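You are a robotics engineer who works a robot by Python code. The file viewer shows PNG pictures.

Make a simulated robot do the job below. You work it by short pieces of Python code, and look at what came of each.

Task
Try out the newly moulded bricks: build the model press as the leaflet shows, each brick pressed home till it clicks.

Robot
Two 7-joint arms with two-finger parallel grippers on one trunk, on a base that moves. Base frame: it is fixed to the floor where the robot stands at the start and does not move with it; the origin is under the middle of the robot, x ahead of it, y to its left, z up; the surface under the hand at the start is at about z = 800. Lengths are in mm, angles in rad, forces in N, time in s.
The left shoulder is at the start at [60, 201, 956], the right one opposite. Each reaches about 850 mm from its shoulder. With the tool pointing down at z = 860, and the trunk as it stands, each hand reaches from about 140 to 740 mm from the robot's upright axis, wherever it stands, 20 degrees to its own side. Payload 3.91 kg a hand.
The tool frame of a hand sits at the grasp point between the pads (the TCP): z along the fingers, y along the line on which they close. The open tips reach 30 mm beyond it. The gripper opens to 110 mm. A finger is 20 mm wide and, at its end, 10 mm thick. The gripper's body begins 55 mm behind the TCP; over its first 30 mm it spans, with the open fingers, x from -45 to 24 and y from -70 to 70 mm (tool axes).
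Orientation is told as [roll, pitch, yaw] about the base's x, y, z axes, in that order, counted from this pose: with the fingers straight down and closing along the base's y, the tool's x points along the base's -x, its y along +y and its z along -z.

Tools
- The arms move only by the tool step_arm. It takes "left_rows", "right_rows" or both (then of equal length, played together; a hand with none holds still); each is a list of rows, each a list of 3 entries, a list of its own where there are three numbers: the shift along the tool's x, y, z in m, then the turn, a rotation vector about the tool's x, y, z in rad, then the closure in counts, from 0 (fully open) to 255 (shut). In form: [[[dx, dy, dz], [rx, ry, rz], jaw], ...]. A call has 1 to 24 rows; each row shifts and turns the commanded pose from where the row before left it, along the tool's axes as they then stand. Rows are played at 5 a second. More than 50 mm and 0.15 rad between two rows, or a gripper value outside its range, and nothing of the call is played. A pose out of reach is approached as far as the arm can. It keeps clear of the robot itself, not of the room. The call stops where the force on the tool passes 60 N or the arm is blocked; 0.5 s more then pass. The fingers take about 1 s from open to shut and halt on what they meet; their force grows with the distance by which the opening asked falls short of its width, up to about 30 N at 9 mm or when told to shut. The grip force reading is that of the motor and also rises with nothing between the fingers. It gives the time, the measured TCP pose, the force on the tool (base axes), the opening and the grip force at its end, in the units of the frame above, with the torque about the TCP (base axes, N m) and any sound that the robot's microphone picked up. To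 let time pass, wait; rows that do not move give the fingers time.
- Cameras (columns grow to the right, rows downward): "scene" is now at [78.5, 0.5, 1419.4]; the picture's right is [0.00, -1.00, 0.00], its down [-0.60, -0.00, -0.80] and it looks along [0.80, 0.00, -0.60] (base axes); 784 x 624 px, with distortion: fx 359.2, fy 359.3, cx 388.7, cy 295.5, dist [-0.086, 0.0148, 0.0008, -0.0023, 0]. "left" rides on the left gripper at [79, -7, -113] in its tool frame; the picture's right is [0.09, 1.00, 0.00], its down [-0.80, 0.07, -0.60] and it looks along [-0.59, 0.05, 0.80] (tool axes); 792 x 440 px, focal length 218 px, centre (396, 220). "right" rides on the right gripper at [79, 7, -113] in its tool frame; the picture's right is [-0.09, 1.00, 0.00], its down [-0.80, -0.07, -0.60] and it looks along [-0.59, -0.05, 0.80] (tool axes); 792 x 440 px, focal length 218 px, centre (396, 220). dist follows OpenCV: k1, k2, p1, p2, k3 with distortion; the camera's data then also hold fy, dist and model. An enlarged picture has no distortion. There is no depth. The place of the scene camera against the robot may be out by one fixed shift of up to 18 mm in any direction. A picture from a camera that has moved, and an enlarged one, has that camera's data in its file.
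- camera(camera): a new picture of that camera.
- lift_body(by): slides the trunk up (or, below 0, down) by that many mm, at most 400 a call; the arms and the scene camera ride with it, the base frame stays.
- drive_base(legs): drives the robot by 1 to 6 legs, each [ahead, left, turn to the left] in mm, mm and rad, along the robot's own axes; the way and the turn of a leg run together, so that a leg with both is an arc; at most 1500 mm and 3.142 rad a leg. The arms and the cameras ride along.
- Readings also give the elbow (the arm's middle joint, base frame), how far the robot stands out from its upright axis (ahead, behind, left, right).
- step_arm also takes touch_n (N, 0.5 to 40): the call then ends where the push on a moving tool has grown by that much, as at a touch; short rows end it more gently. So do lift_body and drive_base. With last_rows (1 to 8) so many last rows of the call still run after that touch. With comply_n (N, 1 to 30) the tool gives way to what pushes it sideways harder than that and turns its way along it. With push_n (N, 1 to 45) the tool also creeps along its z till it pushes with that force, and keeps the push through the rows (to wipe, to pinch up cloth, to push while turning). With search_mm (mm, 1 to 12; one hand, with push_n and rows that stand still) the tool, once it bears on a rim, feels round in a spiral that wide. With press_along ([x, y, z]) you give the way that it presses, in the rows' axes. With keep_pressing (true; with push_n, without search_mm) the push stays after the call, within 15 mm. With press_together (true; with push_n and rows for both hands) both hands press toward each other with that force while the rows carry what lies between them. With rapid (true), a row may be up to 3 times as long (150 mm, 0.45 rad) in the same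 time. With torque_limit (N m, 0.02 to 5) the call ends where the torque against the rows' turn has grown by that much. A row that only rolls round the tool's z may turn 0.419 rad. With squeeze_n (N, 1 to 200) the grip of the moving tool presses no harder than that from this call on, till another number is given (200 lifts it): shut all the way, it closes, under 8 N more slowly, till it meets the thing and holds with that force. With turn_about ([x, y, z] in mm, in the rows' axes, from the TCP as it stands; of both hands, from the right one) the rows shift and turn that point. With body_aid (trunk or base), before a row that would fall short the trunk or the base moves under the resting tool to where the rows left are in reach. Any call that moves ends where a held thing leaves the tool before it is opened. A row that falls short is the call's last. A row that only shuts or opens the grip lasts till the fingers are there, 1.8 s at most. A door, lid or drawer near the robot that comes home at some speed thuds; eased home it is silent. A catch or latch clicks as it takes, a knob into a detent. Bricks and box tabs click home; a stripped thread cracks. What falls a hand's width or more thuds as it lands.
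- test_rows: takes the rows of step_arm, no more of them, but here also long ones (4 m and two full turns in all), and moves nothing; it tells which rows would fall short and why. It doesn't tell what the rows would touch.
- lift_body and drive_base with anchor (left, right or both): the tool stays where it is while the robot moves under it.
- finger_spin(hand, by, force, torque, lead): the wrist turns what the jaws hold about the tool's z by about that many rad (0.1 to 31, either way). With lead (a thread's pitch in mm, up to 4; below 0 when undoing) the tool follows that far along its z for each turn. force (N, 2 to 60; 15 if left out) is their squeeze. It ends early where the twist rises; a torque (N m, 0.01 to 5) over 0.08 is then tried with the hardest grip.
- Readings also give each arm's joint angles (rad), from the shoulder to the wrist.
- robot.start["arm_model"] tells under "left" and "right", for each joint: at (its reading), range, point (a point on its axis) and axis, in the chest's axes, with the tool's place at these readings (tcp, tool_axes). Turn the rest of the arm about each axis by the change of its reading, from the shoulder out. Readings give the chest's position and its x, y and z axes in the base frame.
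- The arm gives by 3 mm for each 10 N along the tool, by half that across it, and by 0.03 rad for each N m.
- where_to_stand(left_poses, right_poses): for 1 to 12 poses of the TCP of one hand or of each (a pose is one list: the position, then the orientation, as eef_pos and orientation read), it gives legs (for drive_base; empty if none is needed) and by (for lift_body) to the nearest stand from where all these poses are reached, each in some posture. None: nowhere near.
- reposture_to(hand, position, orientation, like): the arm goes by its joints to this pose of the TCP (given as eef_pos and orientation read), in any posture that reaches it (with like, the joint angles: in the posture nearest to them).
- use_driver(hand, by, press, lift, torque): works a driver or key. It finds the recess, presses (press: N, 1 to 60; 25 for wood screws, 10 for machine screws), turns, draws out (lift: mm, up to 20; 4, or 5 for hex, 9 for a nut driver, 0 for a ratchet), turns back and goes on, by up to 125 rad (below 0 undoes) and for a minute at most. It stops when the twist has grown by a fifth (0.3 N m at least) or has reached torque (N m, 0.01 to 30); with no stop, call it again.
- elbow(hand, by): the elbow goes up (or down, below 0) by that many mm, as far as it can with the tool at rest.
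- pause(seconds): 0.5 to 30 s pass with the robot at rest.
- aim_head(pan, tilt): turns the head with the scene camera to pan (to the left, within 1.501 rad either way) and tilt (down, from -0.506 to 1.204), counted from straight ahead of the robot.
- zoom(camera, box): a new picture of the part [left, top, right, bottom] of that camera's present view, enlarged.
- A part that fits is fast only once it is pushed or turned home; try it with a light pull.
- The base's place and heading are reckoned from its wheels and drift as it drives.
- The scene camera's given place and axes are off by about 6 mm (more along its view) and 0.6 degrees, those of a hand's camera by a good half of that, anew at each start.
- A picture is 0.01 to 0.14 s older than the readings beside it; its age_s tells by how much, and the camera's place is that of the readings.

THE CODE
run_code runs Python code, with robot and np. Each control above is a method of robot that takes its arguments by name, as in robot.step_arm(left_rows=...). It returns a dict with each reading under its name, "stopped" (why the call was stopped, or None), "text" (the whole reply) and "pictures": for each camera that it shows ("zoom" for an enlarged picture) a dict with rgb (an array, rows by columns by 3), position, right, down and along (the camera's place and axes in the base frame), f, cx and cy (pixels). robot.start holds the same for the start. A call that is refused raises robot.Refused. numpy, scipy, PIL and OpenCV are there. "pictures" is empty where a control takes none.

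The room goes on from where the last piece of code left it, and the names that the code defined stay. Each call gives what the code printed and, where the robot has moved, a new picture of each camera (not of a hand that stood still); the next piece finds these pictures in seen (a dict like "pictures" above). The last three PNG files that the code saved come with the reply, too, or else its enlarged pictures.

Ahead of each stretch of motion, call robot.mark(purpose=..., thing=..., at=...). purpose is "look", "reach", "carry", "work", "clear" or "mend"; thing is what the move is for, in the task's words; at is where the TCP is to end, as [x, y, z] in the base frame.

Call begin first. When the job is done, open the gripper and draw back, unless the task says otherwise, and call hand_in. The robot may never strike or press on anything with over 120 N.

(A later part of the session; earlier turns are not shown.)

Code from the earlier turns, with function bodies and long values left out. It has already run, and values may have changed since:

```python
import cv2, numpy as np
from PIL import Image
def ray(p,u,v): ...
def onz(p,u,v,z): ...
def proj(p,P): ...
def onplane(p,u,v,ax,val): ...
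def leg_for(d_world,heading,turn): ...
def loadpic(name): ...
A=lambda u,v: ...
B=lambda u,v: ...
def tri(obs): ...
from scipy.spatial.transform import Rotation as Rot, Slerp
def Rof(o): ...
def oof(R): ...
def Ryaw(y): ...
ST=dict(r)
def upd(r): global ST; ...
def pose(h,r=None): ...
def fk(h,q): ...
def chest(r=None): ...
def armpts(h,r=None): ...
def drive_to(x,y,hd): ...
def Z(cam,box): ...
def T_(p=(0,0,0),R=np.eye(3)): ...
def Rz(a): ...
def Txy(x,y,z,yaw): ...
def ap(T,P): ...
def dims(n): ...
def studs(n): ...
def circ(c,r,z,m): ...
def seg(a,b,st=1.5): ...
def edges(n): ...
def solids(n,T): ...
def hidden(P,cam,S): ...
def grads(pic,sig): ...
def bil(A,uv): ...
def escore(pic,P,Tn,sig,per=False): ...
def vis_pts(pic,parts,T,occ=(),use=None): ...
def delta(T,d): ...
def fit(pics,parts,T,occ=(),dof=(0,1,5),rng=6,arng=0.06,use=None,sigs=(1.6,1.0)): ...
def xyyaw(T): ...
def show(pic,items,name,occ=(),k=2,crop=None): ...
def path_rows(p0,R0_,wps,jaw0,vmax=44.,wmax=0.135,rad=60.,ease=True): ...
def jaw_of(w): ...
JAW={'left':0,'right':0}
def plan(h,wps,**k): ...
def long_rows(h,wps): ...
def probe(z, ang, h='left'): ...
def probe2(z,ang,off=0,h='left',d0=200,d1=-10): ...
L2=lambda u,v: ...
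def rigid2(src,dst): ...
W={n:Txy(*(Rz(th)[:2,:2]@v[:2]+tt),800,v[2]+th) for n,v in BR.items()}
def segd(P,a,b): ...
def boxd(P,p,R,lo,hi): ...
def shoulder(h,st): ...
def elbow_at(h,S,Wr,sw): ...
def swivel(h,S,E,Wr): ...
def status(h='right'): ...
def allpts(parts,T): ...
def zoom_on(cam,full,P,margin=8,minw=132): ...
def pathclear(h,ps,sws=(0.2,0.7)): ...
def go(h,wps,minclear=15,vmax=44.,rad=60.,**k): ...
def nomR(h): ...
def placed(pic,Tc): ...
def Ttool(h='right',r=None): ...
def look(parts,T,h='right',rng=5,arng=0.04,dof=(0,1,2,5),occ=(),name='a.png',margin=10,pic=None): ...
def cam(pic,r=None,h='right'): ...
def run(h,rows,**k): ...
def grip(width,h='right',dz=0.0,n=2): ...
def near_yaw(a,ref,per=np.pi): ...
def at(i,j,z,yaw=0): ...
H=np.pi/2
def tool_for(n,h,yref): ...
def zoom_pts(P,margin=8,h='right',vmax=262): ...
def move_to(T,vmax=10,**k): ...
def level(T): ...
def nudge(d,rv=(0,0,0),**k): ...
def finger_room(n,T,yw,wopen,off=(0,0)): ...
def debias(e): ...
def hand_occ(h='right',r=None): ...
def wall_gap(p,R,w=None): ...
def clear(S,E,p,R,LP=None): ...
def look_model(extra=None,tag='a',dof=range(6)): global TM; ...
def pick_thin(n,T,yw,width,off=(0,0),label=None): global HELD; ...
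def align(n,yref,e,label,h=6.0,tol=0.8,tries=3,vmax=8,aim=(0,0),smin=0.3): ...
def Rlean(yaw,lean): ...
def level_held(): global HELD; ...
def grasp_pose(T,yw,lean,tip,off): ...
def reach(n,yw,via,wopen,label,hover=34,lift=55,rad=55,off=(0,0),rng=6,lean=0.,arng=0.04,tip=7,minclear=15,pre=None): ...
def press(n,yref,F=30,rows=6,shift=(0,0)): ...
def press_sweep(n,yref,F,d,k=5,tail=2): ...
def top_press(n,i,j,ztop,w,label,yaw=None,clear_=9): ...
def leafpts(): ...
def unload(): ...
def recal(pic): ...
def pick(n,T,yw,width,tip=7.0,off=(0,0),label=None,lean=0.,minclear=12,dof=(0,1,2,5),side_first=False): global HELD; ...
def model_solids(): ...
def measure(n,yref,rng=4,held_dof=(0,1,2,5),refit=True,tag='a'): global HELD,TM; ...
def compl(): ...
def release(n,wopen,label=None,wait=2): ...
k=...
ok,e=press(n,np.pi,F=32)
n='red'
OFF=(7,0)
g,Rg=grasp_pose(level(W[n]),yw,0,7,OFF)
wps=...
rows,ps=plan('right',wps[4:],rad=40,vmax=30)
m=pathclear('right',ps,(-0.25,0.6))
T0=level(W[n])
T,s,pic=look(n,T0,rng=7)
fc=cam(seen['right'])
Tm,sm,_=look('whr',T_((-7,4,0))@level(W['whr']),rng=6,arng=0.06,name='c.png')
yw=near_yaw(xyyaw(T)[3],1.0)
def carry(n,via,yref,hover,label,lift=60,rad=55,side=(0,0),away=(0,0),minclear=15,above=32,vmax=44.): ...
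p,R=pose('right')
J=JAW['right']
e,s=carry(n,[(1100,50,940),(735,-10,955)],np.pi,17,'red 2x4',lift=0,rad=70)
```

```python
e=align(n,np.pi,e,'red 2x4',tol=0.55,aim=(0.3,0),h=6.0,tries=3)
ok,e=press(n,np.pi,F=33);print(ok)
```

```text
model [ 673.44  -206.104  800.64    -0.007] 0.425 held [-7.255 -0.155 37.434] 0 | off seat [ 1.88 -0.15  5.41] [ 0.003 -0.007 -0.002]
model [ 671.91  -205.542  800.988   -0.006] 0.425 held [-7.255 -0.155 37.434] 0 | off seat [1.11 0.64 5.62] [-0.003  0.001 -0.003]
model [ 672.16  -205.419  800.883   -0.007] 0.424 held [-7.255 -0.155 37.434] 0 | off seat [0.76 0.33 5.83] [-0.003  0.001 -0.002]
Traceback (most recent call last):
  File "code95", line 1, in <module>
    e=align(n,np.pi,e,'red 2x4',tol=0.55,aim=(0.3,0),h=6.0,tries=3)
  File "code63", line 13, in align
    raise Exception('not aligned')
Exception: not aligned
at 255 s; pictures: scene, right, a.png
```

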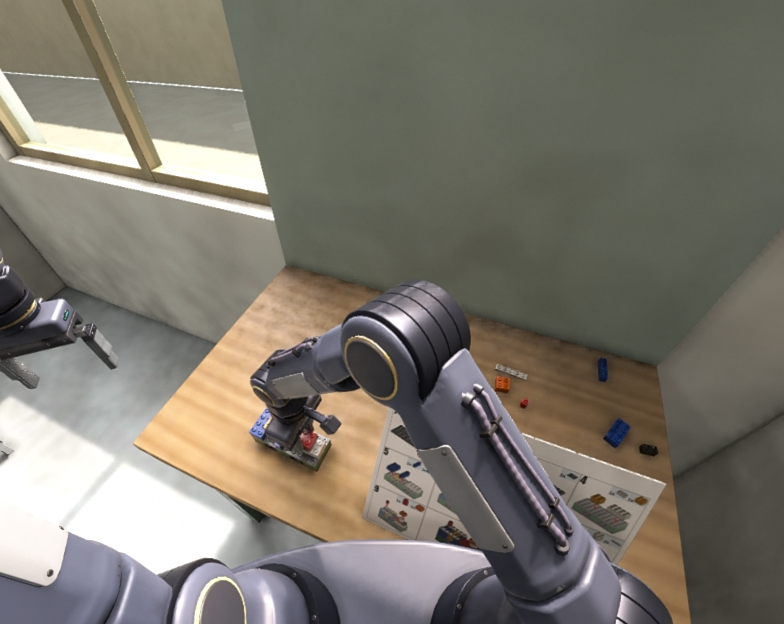

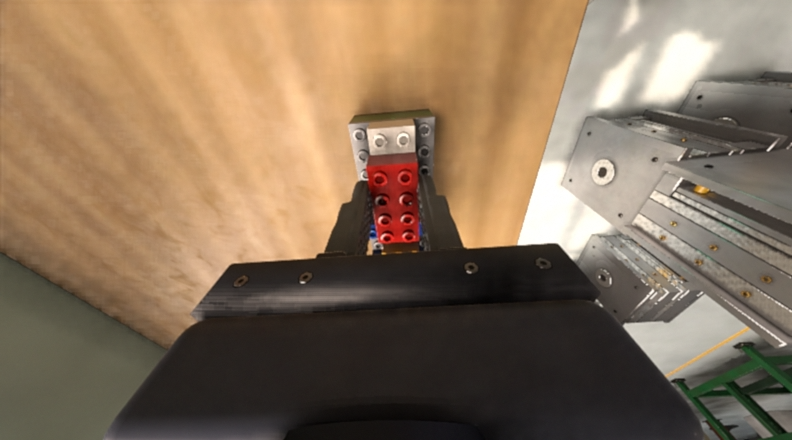

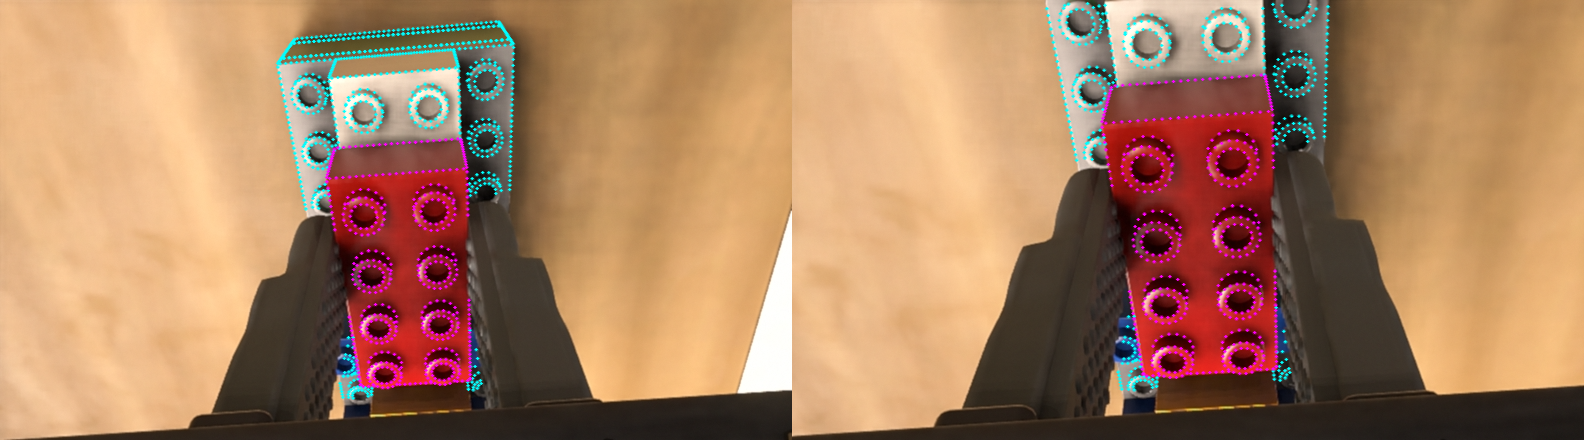

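```python
ok,e=press(n,np.pi,F=33,shift=(-0.3,-0.25));print(ok)
```

```text
>> ['heard: click']
F [6.4, -0.5, 35.4] M [0.0, -0.31, -0.04] t 256.7
model [ 672.79  -208.     800.843   -0.011] 0.431 held [-7.152 -0.124 37.186] 0.494 | off seat [-0.13 -0.13 -0.09] [-0.002 -0.     0.   ]
True
at 257 s; pictures: scene, right, a.png
```

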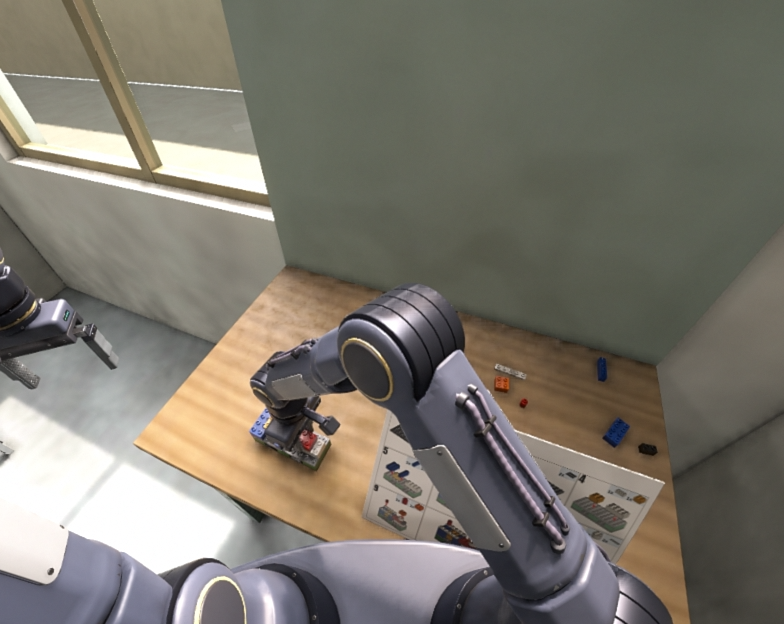

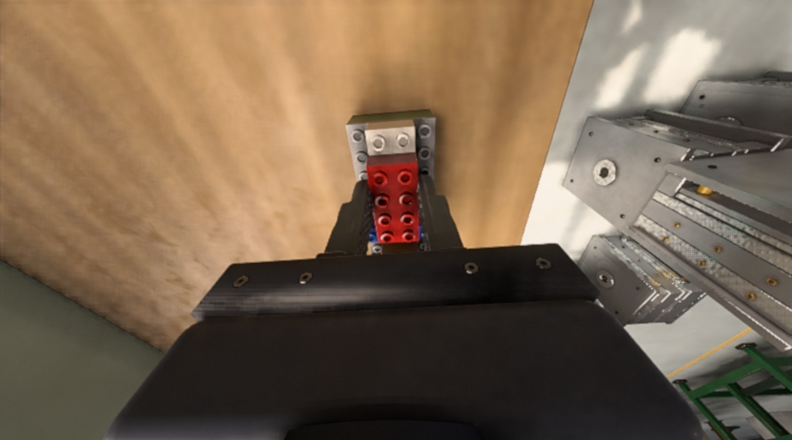

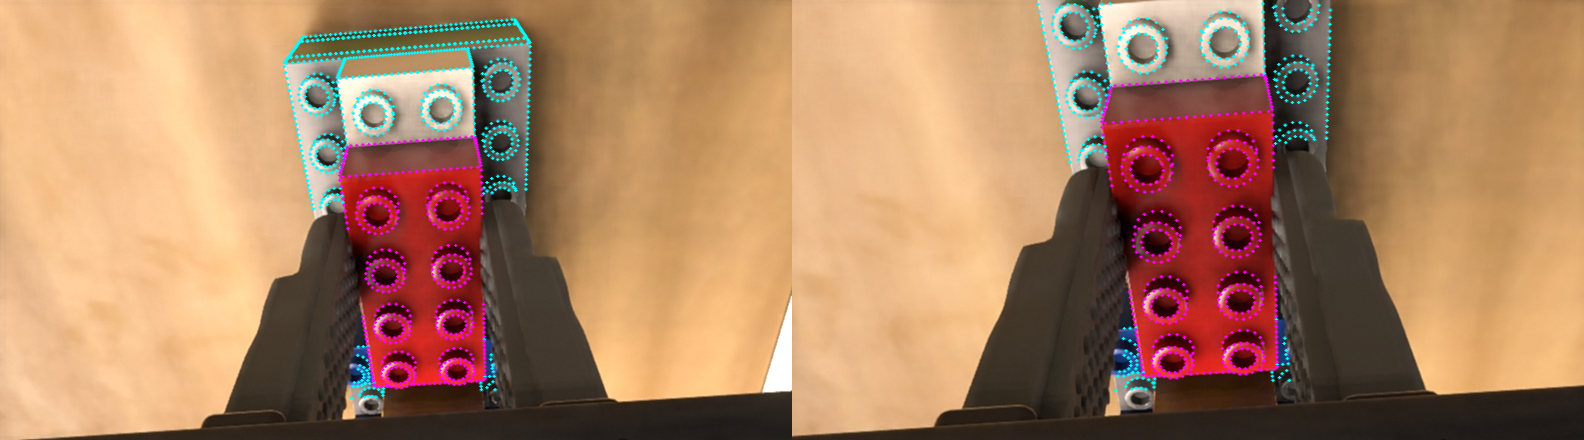

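```python
release('red',46,'red 2x4')
n='b24B';yw=near_yaw(xyyaw(W[n])[3]+H,np.pi)
T,s=reach(n,yw,[(735,-10,945),(1050,60,925)],84,'second blue 2x4',lift=55)
yw=near_yaw(xyyaw(T)[3]+H,np.pi);assert s>0.38
pick(n,T,yw,64,tip=6.5,label='second blue 2x4')
e,s=carry(n,[(1000,60,935),(690,-25,960)],np.pi,17,'second blue 2x4',lift=70,side=(-9,0),above=36,rad=70,vmax=47)
```

```text
released: w 46.3 F [0.3, -0.6, 0.0] dz 0.2
22 rows {'up': 107, 'fore': 93, 'wrist': 104, 'body': 82, 'cam': 52, 'fing': 109, 'wall': 176} every row is in reach
right t 263.2 tcp [1344.9   86.3  868.7] ori [0.005, -0.008, 2.678] F [-1.2, -0.8, -0.3] w 83.8 gf 0.0 
  q [0.688, 0.768, -0.106, 1.494, -0.281, 0.66, -1.274] swivel 0.18 chest z 1142.4 {'up': 127, 'fore': 127, 'wrist': 174, 'body': 164, 'cam': 195, 'fing': 124, 'wall': 178}
b24B [1344.765   87.686  800.671   -2.033] 0.479 [-0.196 -1.519 68.026] {}
4 rows {'up': 104, 'fore': 98, 'wrist': 174, 'body': 143, 'cam': 197, 'fing': 120, 'wall': 177} every row is in reach
before grip [-0.826  3.321 35.899] planned [ 0.   0.  36.5] 0.436 F [-0.6, 0.6, 0.1]
held [-0.887  0.087 34.992] 0.419 w 62.5 gf 30.2
23 rows {'up': 104, 'fore': 102, 'wrist': 108, 'body': 85, 'cam': 91, 'fing': 113, 'wall': 173} every row is in reach
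right t 271.4 tcp [ 600.1 -208.3  904.1] ori [-0.006, -0.001, 3.131] F [-0.8, 0.0, -0.8] w 62.5 gf 30.0 
  q [-0.88, 1.511, 0.023, 0.82, -0.278, 1.098, -0.126] swivel 0.24 chest z 1143.7 {'up': 148, 'fore': 142, 'wrist': 232, 'body': 246, 'cam': 175, 'fing': 267, 'wall': 453}
model [ 672.177 -209.057  800.398   -0.001] 0.406 held [-0.974 -0.082 35.22 ] 0.514 | off seat [-9.08  1.02 17.28] [ 0.006  0.002 -0.012]
at 271 s; pictures: scene, right, b.png, a.png
```

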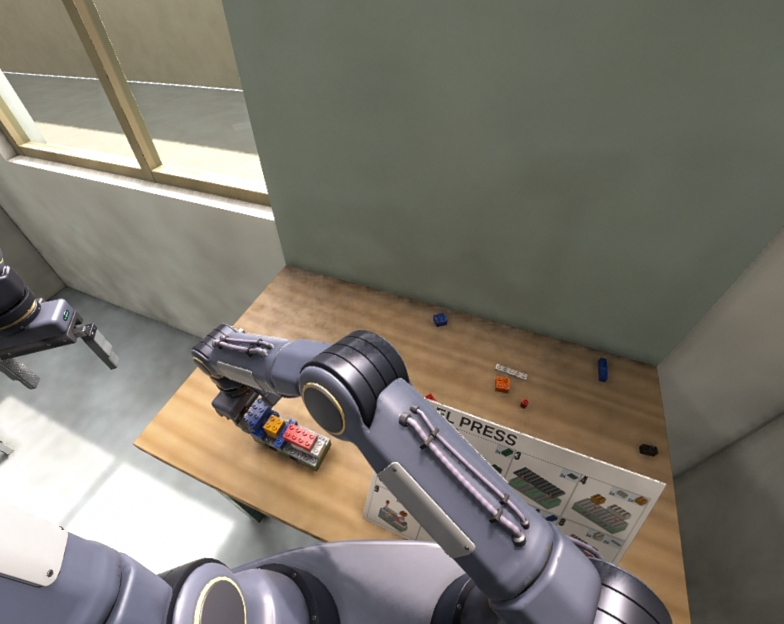

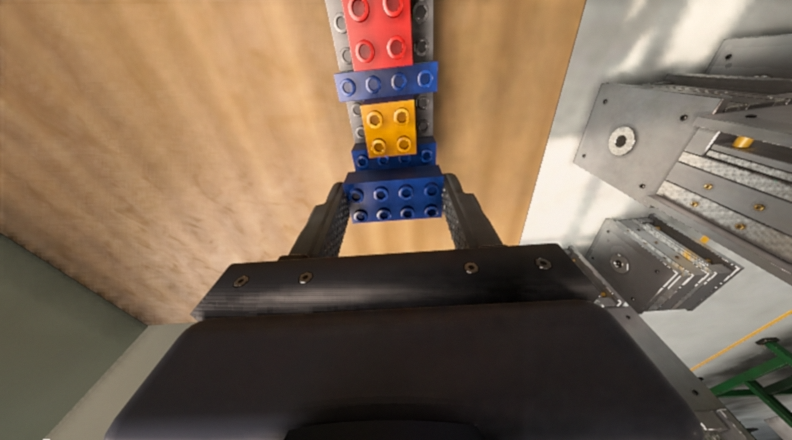

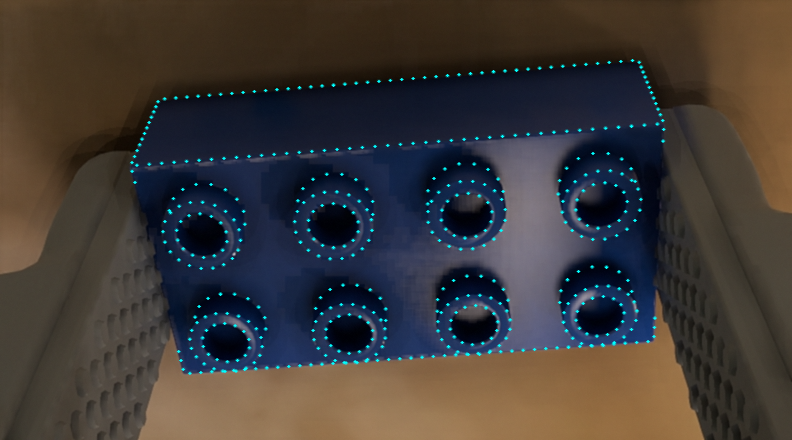

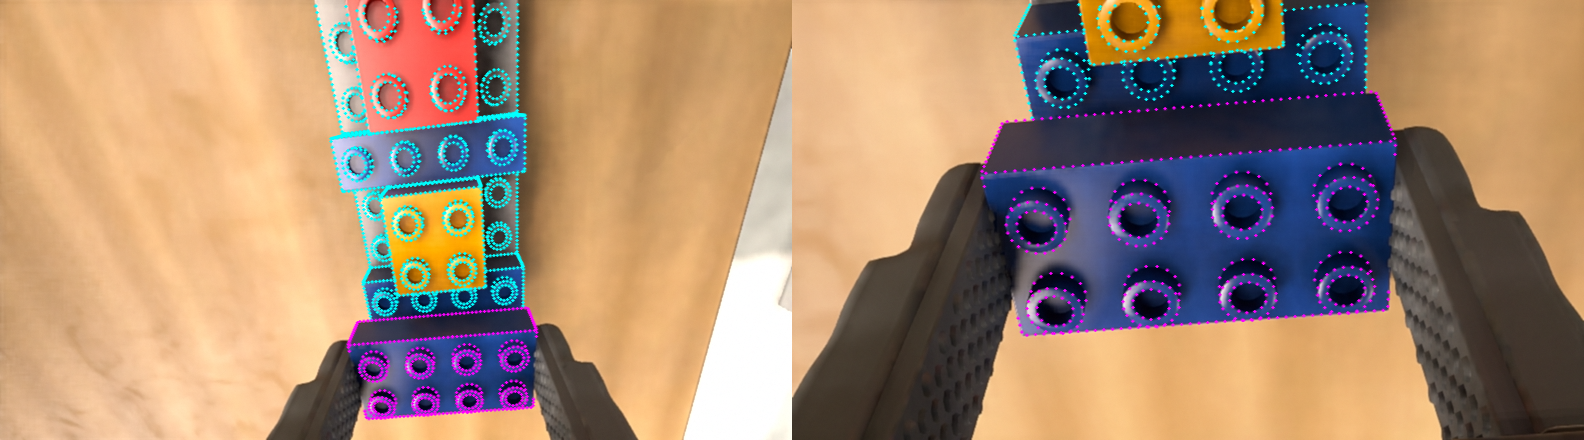

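```python
def press(n,yref,F=30,rows=6,shift=(0,0),comp=0.0):
    R=pose('right')[1];d=R.T@np.array([0,0,-1.]);k=dict(press_along=d.tolist()) if d[2]<0.999 else {}
    rr=[[[0,0,0],[0,0,0],JAW['right']] for _ in range(rows)];rr[0][0]=(R.T@np.array([shift[0],shift[1],0])/1000).tolist()
    for i in (2,3,4): rr[i][0]=(R.T@np.array([comp/3,0,0])/1000).tolist()
    r=run('right',rr,push_n=F,**k)
    print('F',ST['right_contact_force'],'M',ST['right_wrist_torque'],'t',ST['t'])
    e,s=measure(n,yref,rng=2,held_dof=(0,1,2,5))
    return 'click' in r['text'],e
e=align(n,np.pi,e,'second blue 2x4',tol=0.7,aim=(-0.1,0),h=6.2,tries=4)
ok,e=press(n,np.pi,F=33,shift=-0.5*e[:2],comp=1.5);print(ok)
```

```text
model [ 670.455 -206.997  800.747    0.001] 0.412 held [-0.974 -0.082 35.22 ] 0 | off seat [-0.89 -1.12  6.13] [ 0.004 -0.    -0.004]
model [ 671.722 -206.409  799.971   -0.   ] 0.413 held [-0.974 -0.082 35.22 ] 0 | off seat [-0.36  0.02  6.41] [ 0.004 -0.    -0.003]
>> ['heard: click']
F [3.8, -0.5, 32.1] M [-0.07, -0.36, -0.01] t 274.6
model [ 672.12  -206.907  800.065   -0.004] 0.403 held [-0.825 -0.052 35.032] 0.532 | off seat [-0.31  0.01 -0.39] [0.003 0.003 0.   ]
True
at 275 s; pictures: scene, right, a.png
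```

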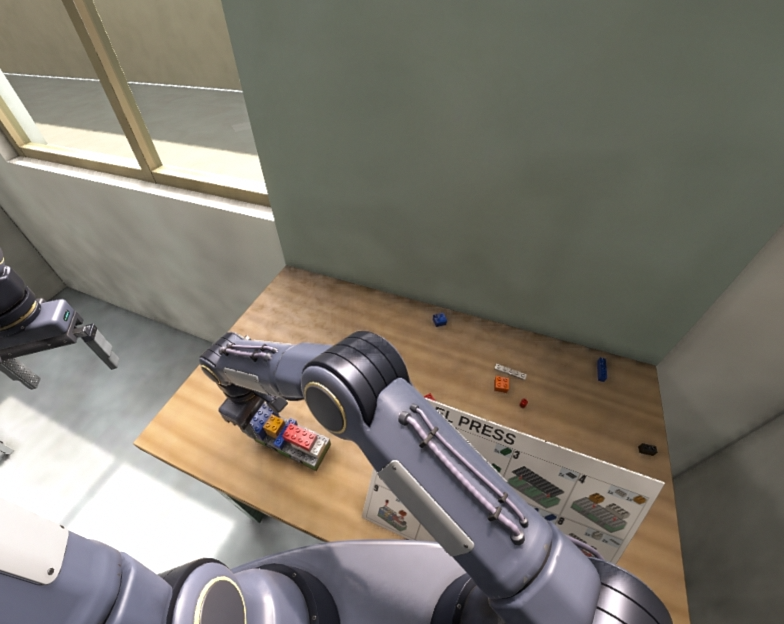

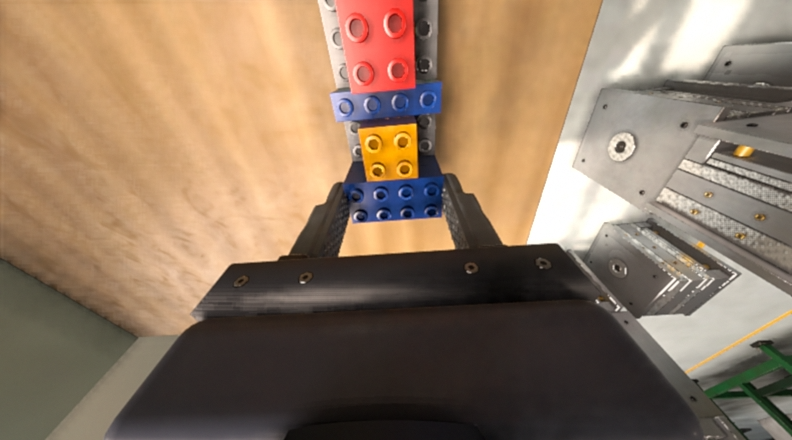

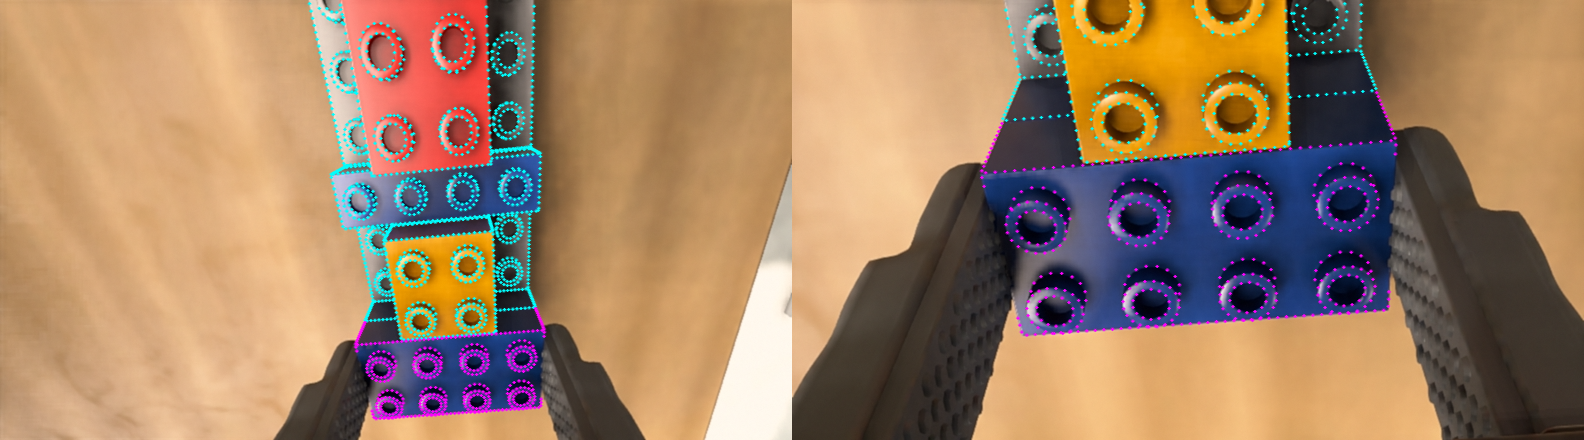

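```python
release('b24B',80,'second blue 2x4')
n='b14B';yw=near_yaw(xyyaw(W[n])[3]+H,np.pi);OFF=(0,10)
T,s=reach(n,yw,[(735,-10,950),(1050,120,930)],94,'second blue 1x4',lift=52,off=OFF,pre=(0,-20,0),tip=6)
fc=cam(seen['right'] if False else robot.camera(camera='right')['pictures']['right']);Image.fromarray(fc['rgb']).point(lambda v:int(255*(v/255)**0.7)).save('b.png')
```

```text
released: w 79.4 F [0.9, 0.6, 0.1] dz 0.4
23 rows {'up': 44, 'fore': 93, 'wrist': 121, 'body': 97, 'cam': 89, 'fing': 125, 'wall': 31} every row is in reach
right t 281.4 tcp [1313.8  238.   867.5] ori [0.004, 0.002, -3.092] F [-0.1, -0.2, -0.3] w 93.7 gf 0.1 
  q [0.63, 1.155, 0.04, 0.684, -0.358, 1.121, -1.724] swivel 0.32 chest z 1142.7 {'up': 57, 'fore': 117, 'wrist': 323, 'body': 288, 'cam': 353, 'fing': 269, 'wall': 28}
b14B [1309.624  258.649  800.845   -1.522] 0.469 [ -3.281 -21.097  66.565] {}
at 281 s; pictures: scene, right, a.png, b.png
```

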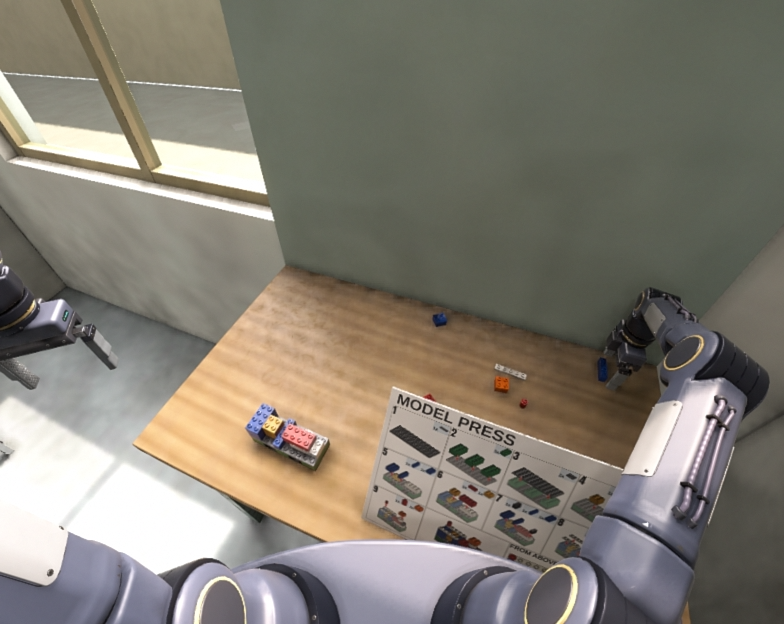

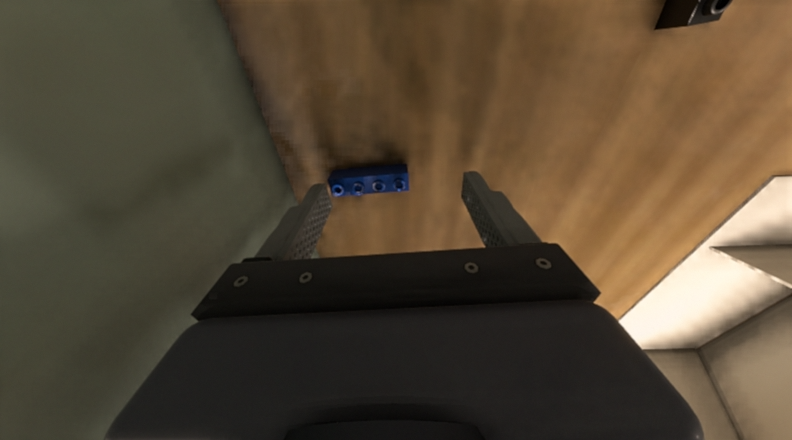

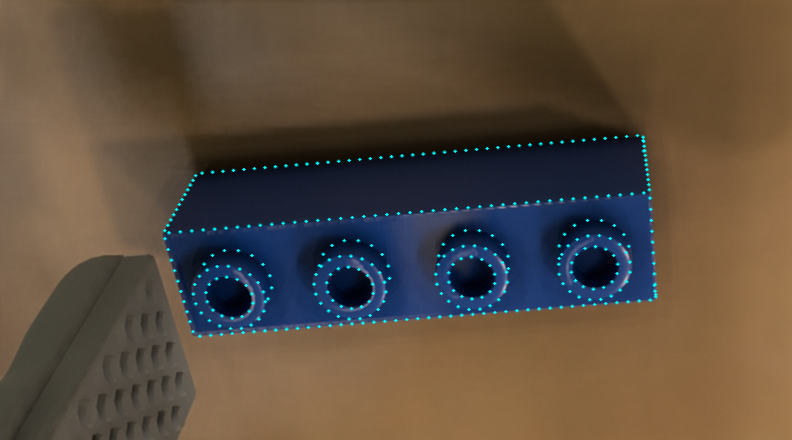

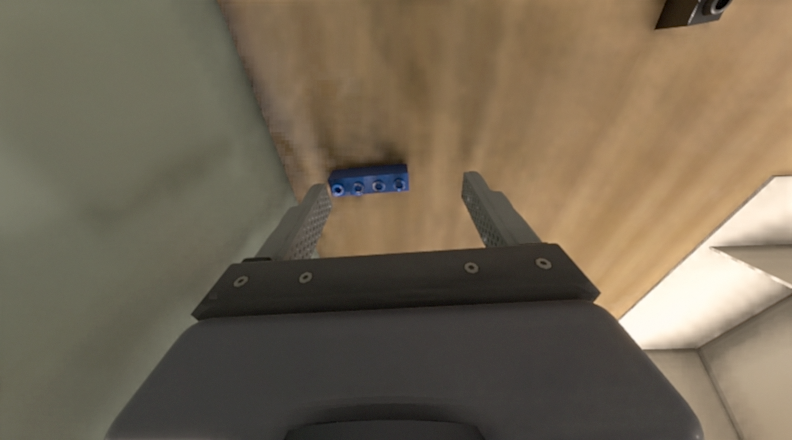

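```python
wp=np.array([onz(fc,*uv,T[2,3]) for uv in [(216,2),(258,110),(296,200)]]);print(wp.round(1),(318+0.035*(wp[:,0]-1000)).round(1))
assert (wp[:,1]-(318+0.035*(wp[:,0]-1000))).min()>-4
yw=near_yaw(xyyaw(T)[3]+H,np.pi)
pick(n,T,yw,64,tip=6,off=(0,8.5),label='second blue 1x4',side_first=True,minclear=10);status()
e,s=carry(n,[(1000,90,935),(715,-20,965)],np.pi,32,'second blue 1x4',lift=65,away=(0,-22),above=25,rad=70,vmax=47,minclear=10)
```

```text
[[1420.   336.1  800.8]
 [1363.8  335.3  800.8]
 [1287.3  331.4  800.8]] [332.7 330.7 328.1]
6 rows {'up': 22, 'fore': 75, 'wrist': 322, 'body': 288, 'cam': 350, 'fing': 272, 'wall': 16} every row is in reach
before grip [ 0.043 -7.654 38.281] planned [ 0.  -8.5 36. ] 0.429 F [0.5, 0.2, -1.2]
held [ 0.649  0.011 38.476] 0.405 w 62.6 gf 29.4
right t 283.9 tcp [1311.1  253.4  838. ] ori [0.002, 0.0, -3.092] F [0.2, -0.2, -0.2] w 62.6 gf 29.4 
  q [0.63, 1.278, 0.044, 0.52, -0.354, 1.157, -1.744] swivel 0.33 chest z 1142.7 {'up': 30, 'fore': 91, 'wrist': 326, 'body': 291, 'cam': 354, 'fing': 282, 'wall': 17}
22 rows {'up': 36, 'fore': 88, 'wrist': 117, 'body': 93, 'cam': 82, 'fing': 118, 'wall': 24} every row is in reach
right t 289.4 tcp [ 664.2 -211.4  921.3] ori [0.001, 0.004, -3.14] F [-0.6, -0.7, -0.3] w 62.6 gf 29.5 
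  q [-0.852, 1.292, 0.031, 1.216, -0.319, 0.932, -0.089] swivel 0.25 chest z 1144.0 {'up': 163, 'fore': 145, 'wrist': 171, 'body': 183, 'cam': 113, 'fing': 203, 'wall': 459}
model [ 670.557 -208.062  799.53    -0.002] 0.425 held [ 0.644 -0.047 38.59 ] 0.504 | off seat [ 2.44 -3.35 31.98] [-0.001 -0.002  0.005]
at 289 s; pictures: scene, right, b.png, a.png
```

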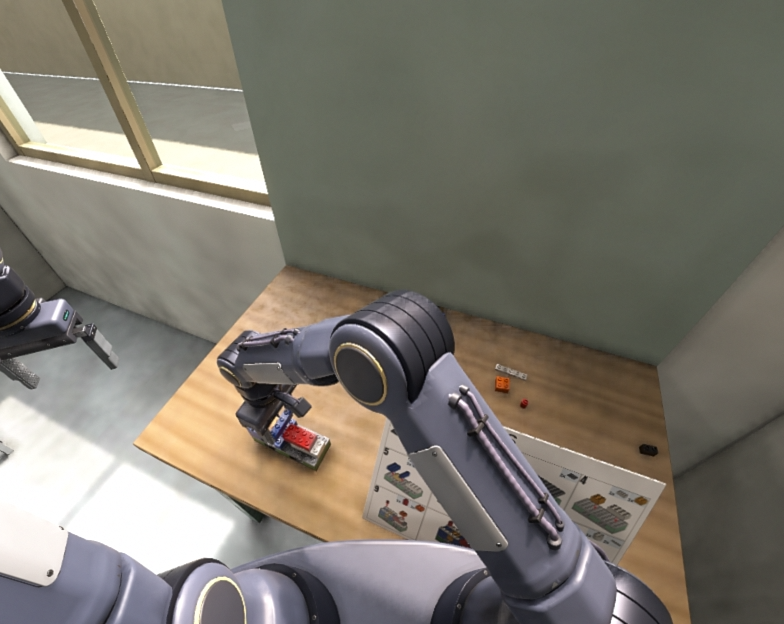

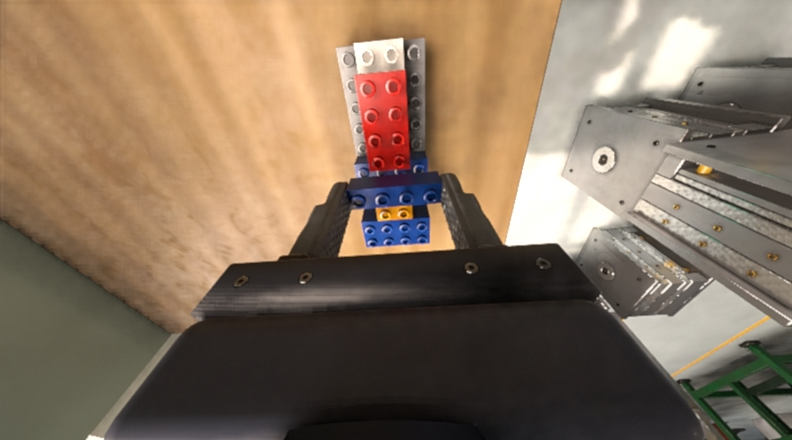

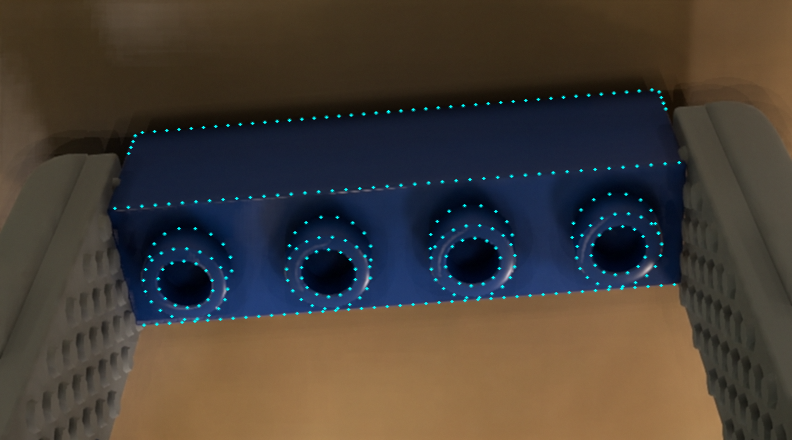

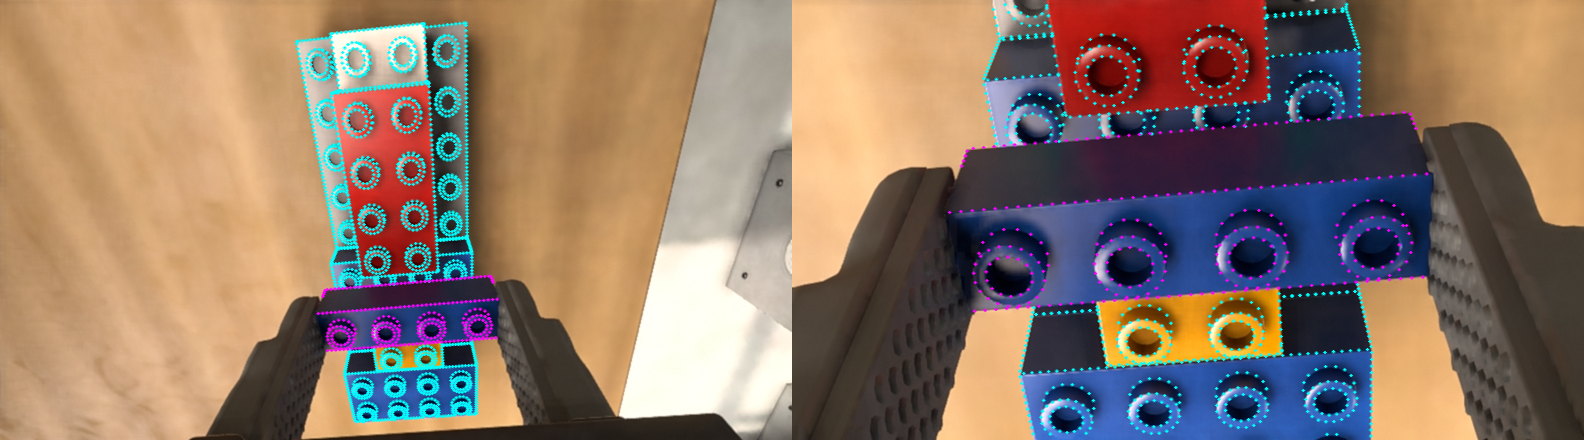

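```python
e=align(n,np.pi,e,'second blue 1x4',tol=0.4,aim=(-0.25,0),h=21.0,tries=4)
R=pose('right')[1];dn=(R.T@np.array([0,0,-1.]))
k=int(np.ceil((e[2]-6)/2.5));st=(e[2]-6)/k
r=run('right',[[(dn*st/1000).tolist(),[0,0,0],JAW['right']]]*k,touch_n=4);print(ST['right_contact_force'])
e,s=measure(n,np.pi)
```

```text
model [ 670.293 -207.186  800.452   -0.003] 0.427 held [ 0.644 -0.047 38.59 ] 0 | off seat [ 0.65  0.7  21.56] [ 0.005 -0.003 -0.003]
model [ 670.054 -206.858  799.5     -0.001] 0.425 held [ 0.644 -0.047 38.59 ] 0 | off seat [-0.13  0.72 20.71] [ 0.006 -0.    -0.005]
model [ 670.741 -206.75   800.237   -0.002] 0.422 held [ 0.644 -0.047 38.59 ] 0 | off seat [-0.99 -1.15 20.48] [-0.001 -0.006  0.004]
model [ 670.797 -207.661  800.406   -0.004] 0.424 held [ 0.644 -0.047 38.59 ] 0 | off seat [-0.71  0.01 20.6 ] [ 0.001  0.006 -0.002]
Traceback (most recent call last):
  File "code101", line 1, in <module>
    e=align(n,np.pi,e,'second blue 1x4',tol=0.4,aim=(-0.25,0),h=21.0,tries=4)
  File "code63", line 13, in align
    raise Exception('not aligned')
Exception: not aligned
at 292 s; pictures: scene, right, a.png
```

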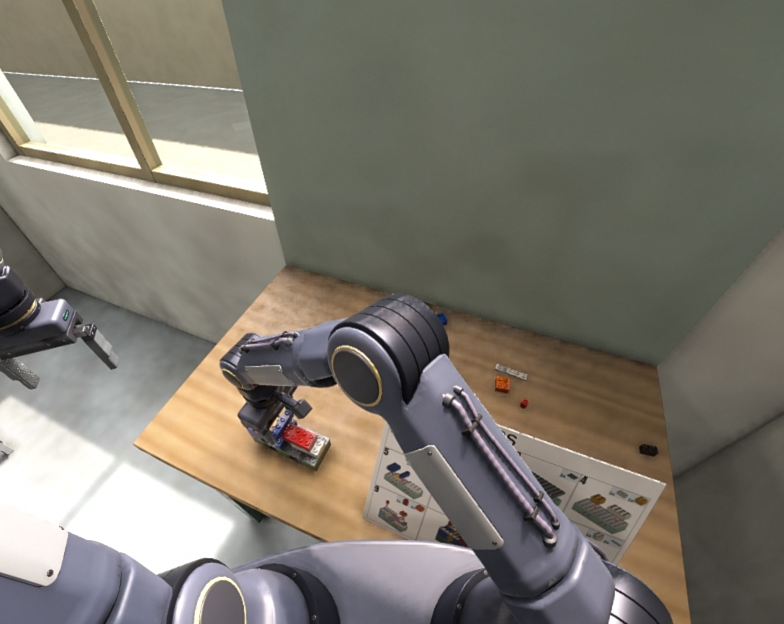

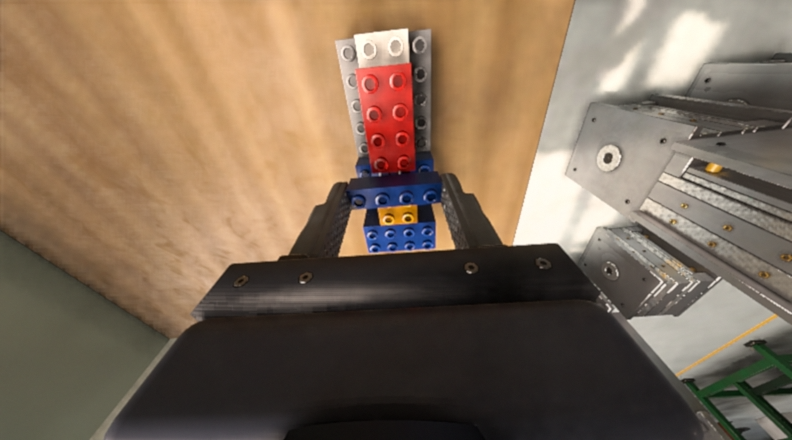

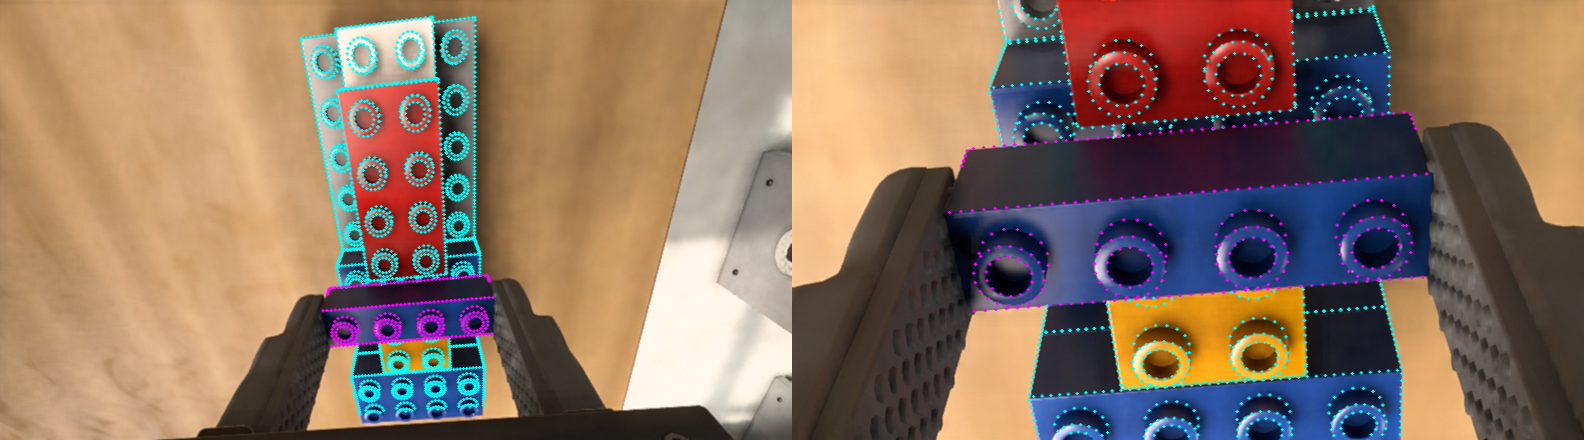

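```python
R=pose('right')[1];dn=(R.T@np.array([0,0,-1.]))
rows=[[(R.T@np.array([0.35,0,-0.8])/1000).tolist(),[0,0,0],JAW['right']]]+[[(dn*1.2/1000).tolist(),[0,0,0],JAW['right']]]*3+[[(dn*2.6/1000).tolist(),[0,0,0],JAW['right']]]*4
r=run('right',rows,touch_n=4);print(ST['right_contact_force'])
e,s=measure(n,np.pi)
```

```text
[0.7, 0.6, -0.5]
model [ 671.945 -206.842  799.963   -0.005] 0.428 held [ 0.619 -0.061 38.675] 0.511 | off seat [-0.9  -0.4   5.16] [ 0.001  0.004 -0.   ]
at 294 s; pictures: scene, right, a.png
```

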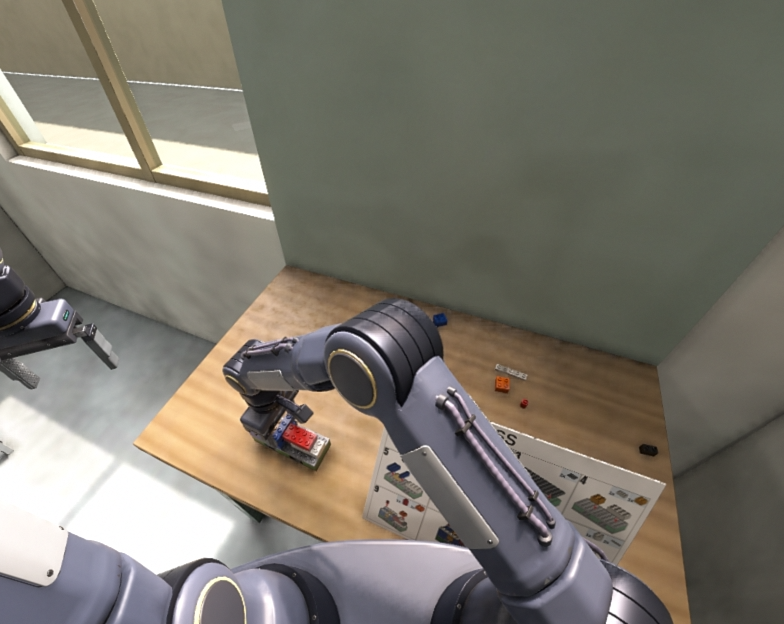

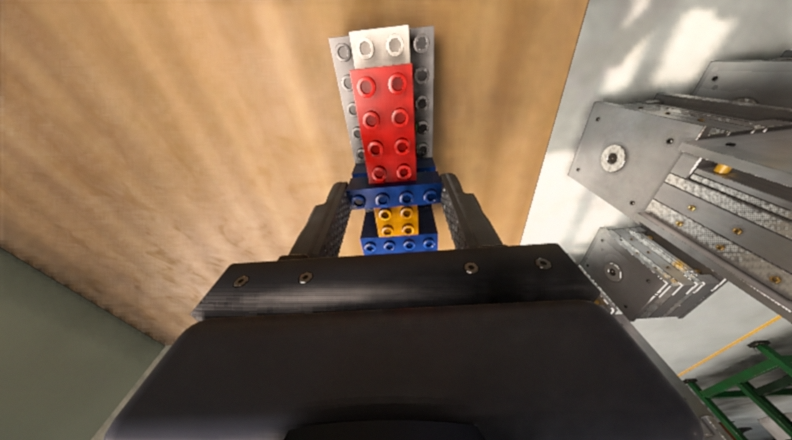

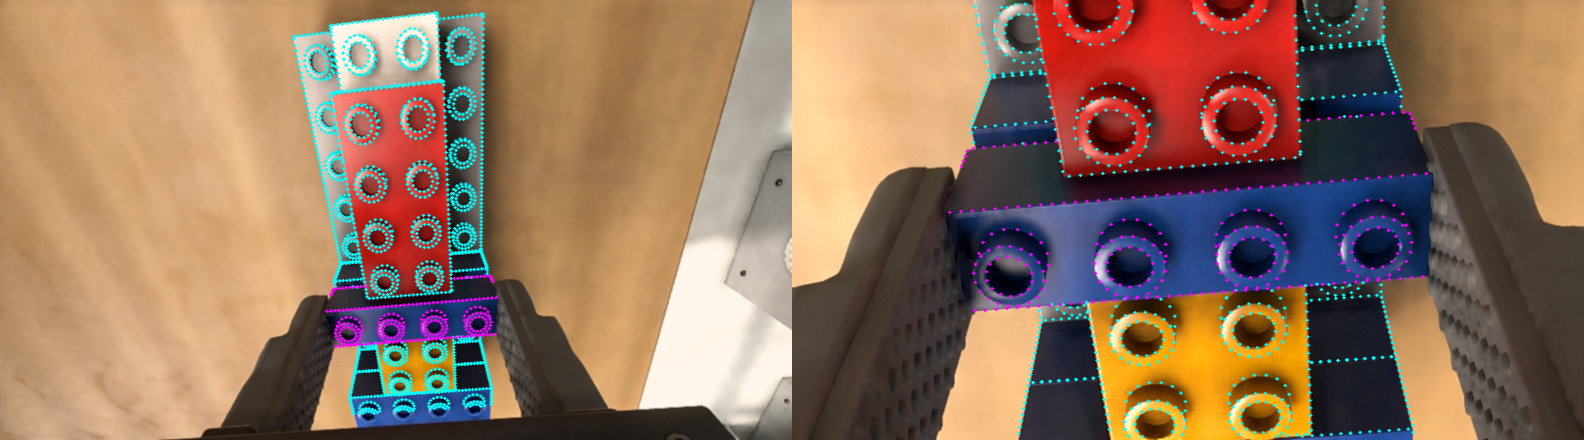

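```python
status()
import inspect
```

```text
right t 293.9 tcp [ 662.5 -207.3  895. ] ori [-0.001, -0.002, 3.135] F [0.7, 0.6, -0.5] w 62.6 gf 30.1 
  q [-0.843, 1.349, 0.023, 1.196, -0.326, 0.885, -0.082] swivel 0.25 chest z 1144.0 {'up': 159, 'fore': 130, 'wrist': 169, 'body': 184, 'cam': 112, 'fing': 204, 'wall': 454}
at 294 s; pictures: none, as the robot has not moved
```

```python
n='b14B'
robot.mark(purpose='work',thing='second blue 1x4',at=tool_for(n,0,np.pi)[:3,3].round(1).tolist())
ok,e=press(n,np.pi,F=28,shift=(0.4,0.35),comp=1.0)
print(ok,e)
```

```text
>> ['heard: click']
F [5.5, -1.6, 28.4] M [-0.08, -0.23, 0.03] t 295.3
model [ 670.932 -207.808  800.455   -0.006] 0.416 held [ 0.818 -0.022 38.243] 0.522 | off seat [-0.33 -0.08 -0.4 ] [-0.004  0.005  0.001]
True [-0.329 -0.079 -0.4   -0.004  0.005  0.001]
at 295 s; pictures: scene, right, a.png
```

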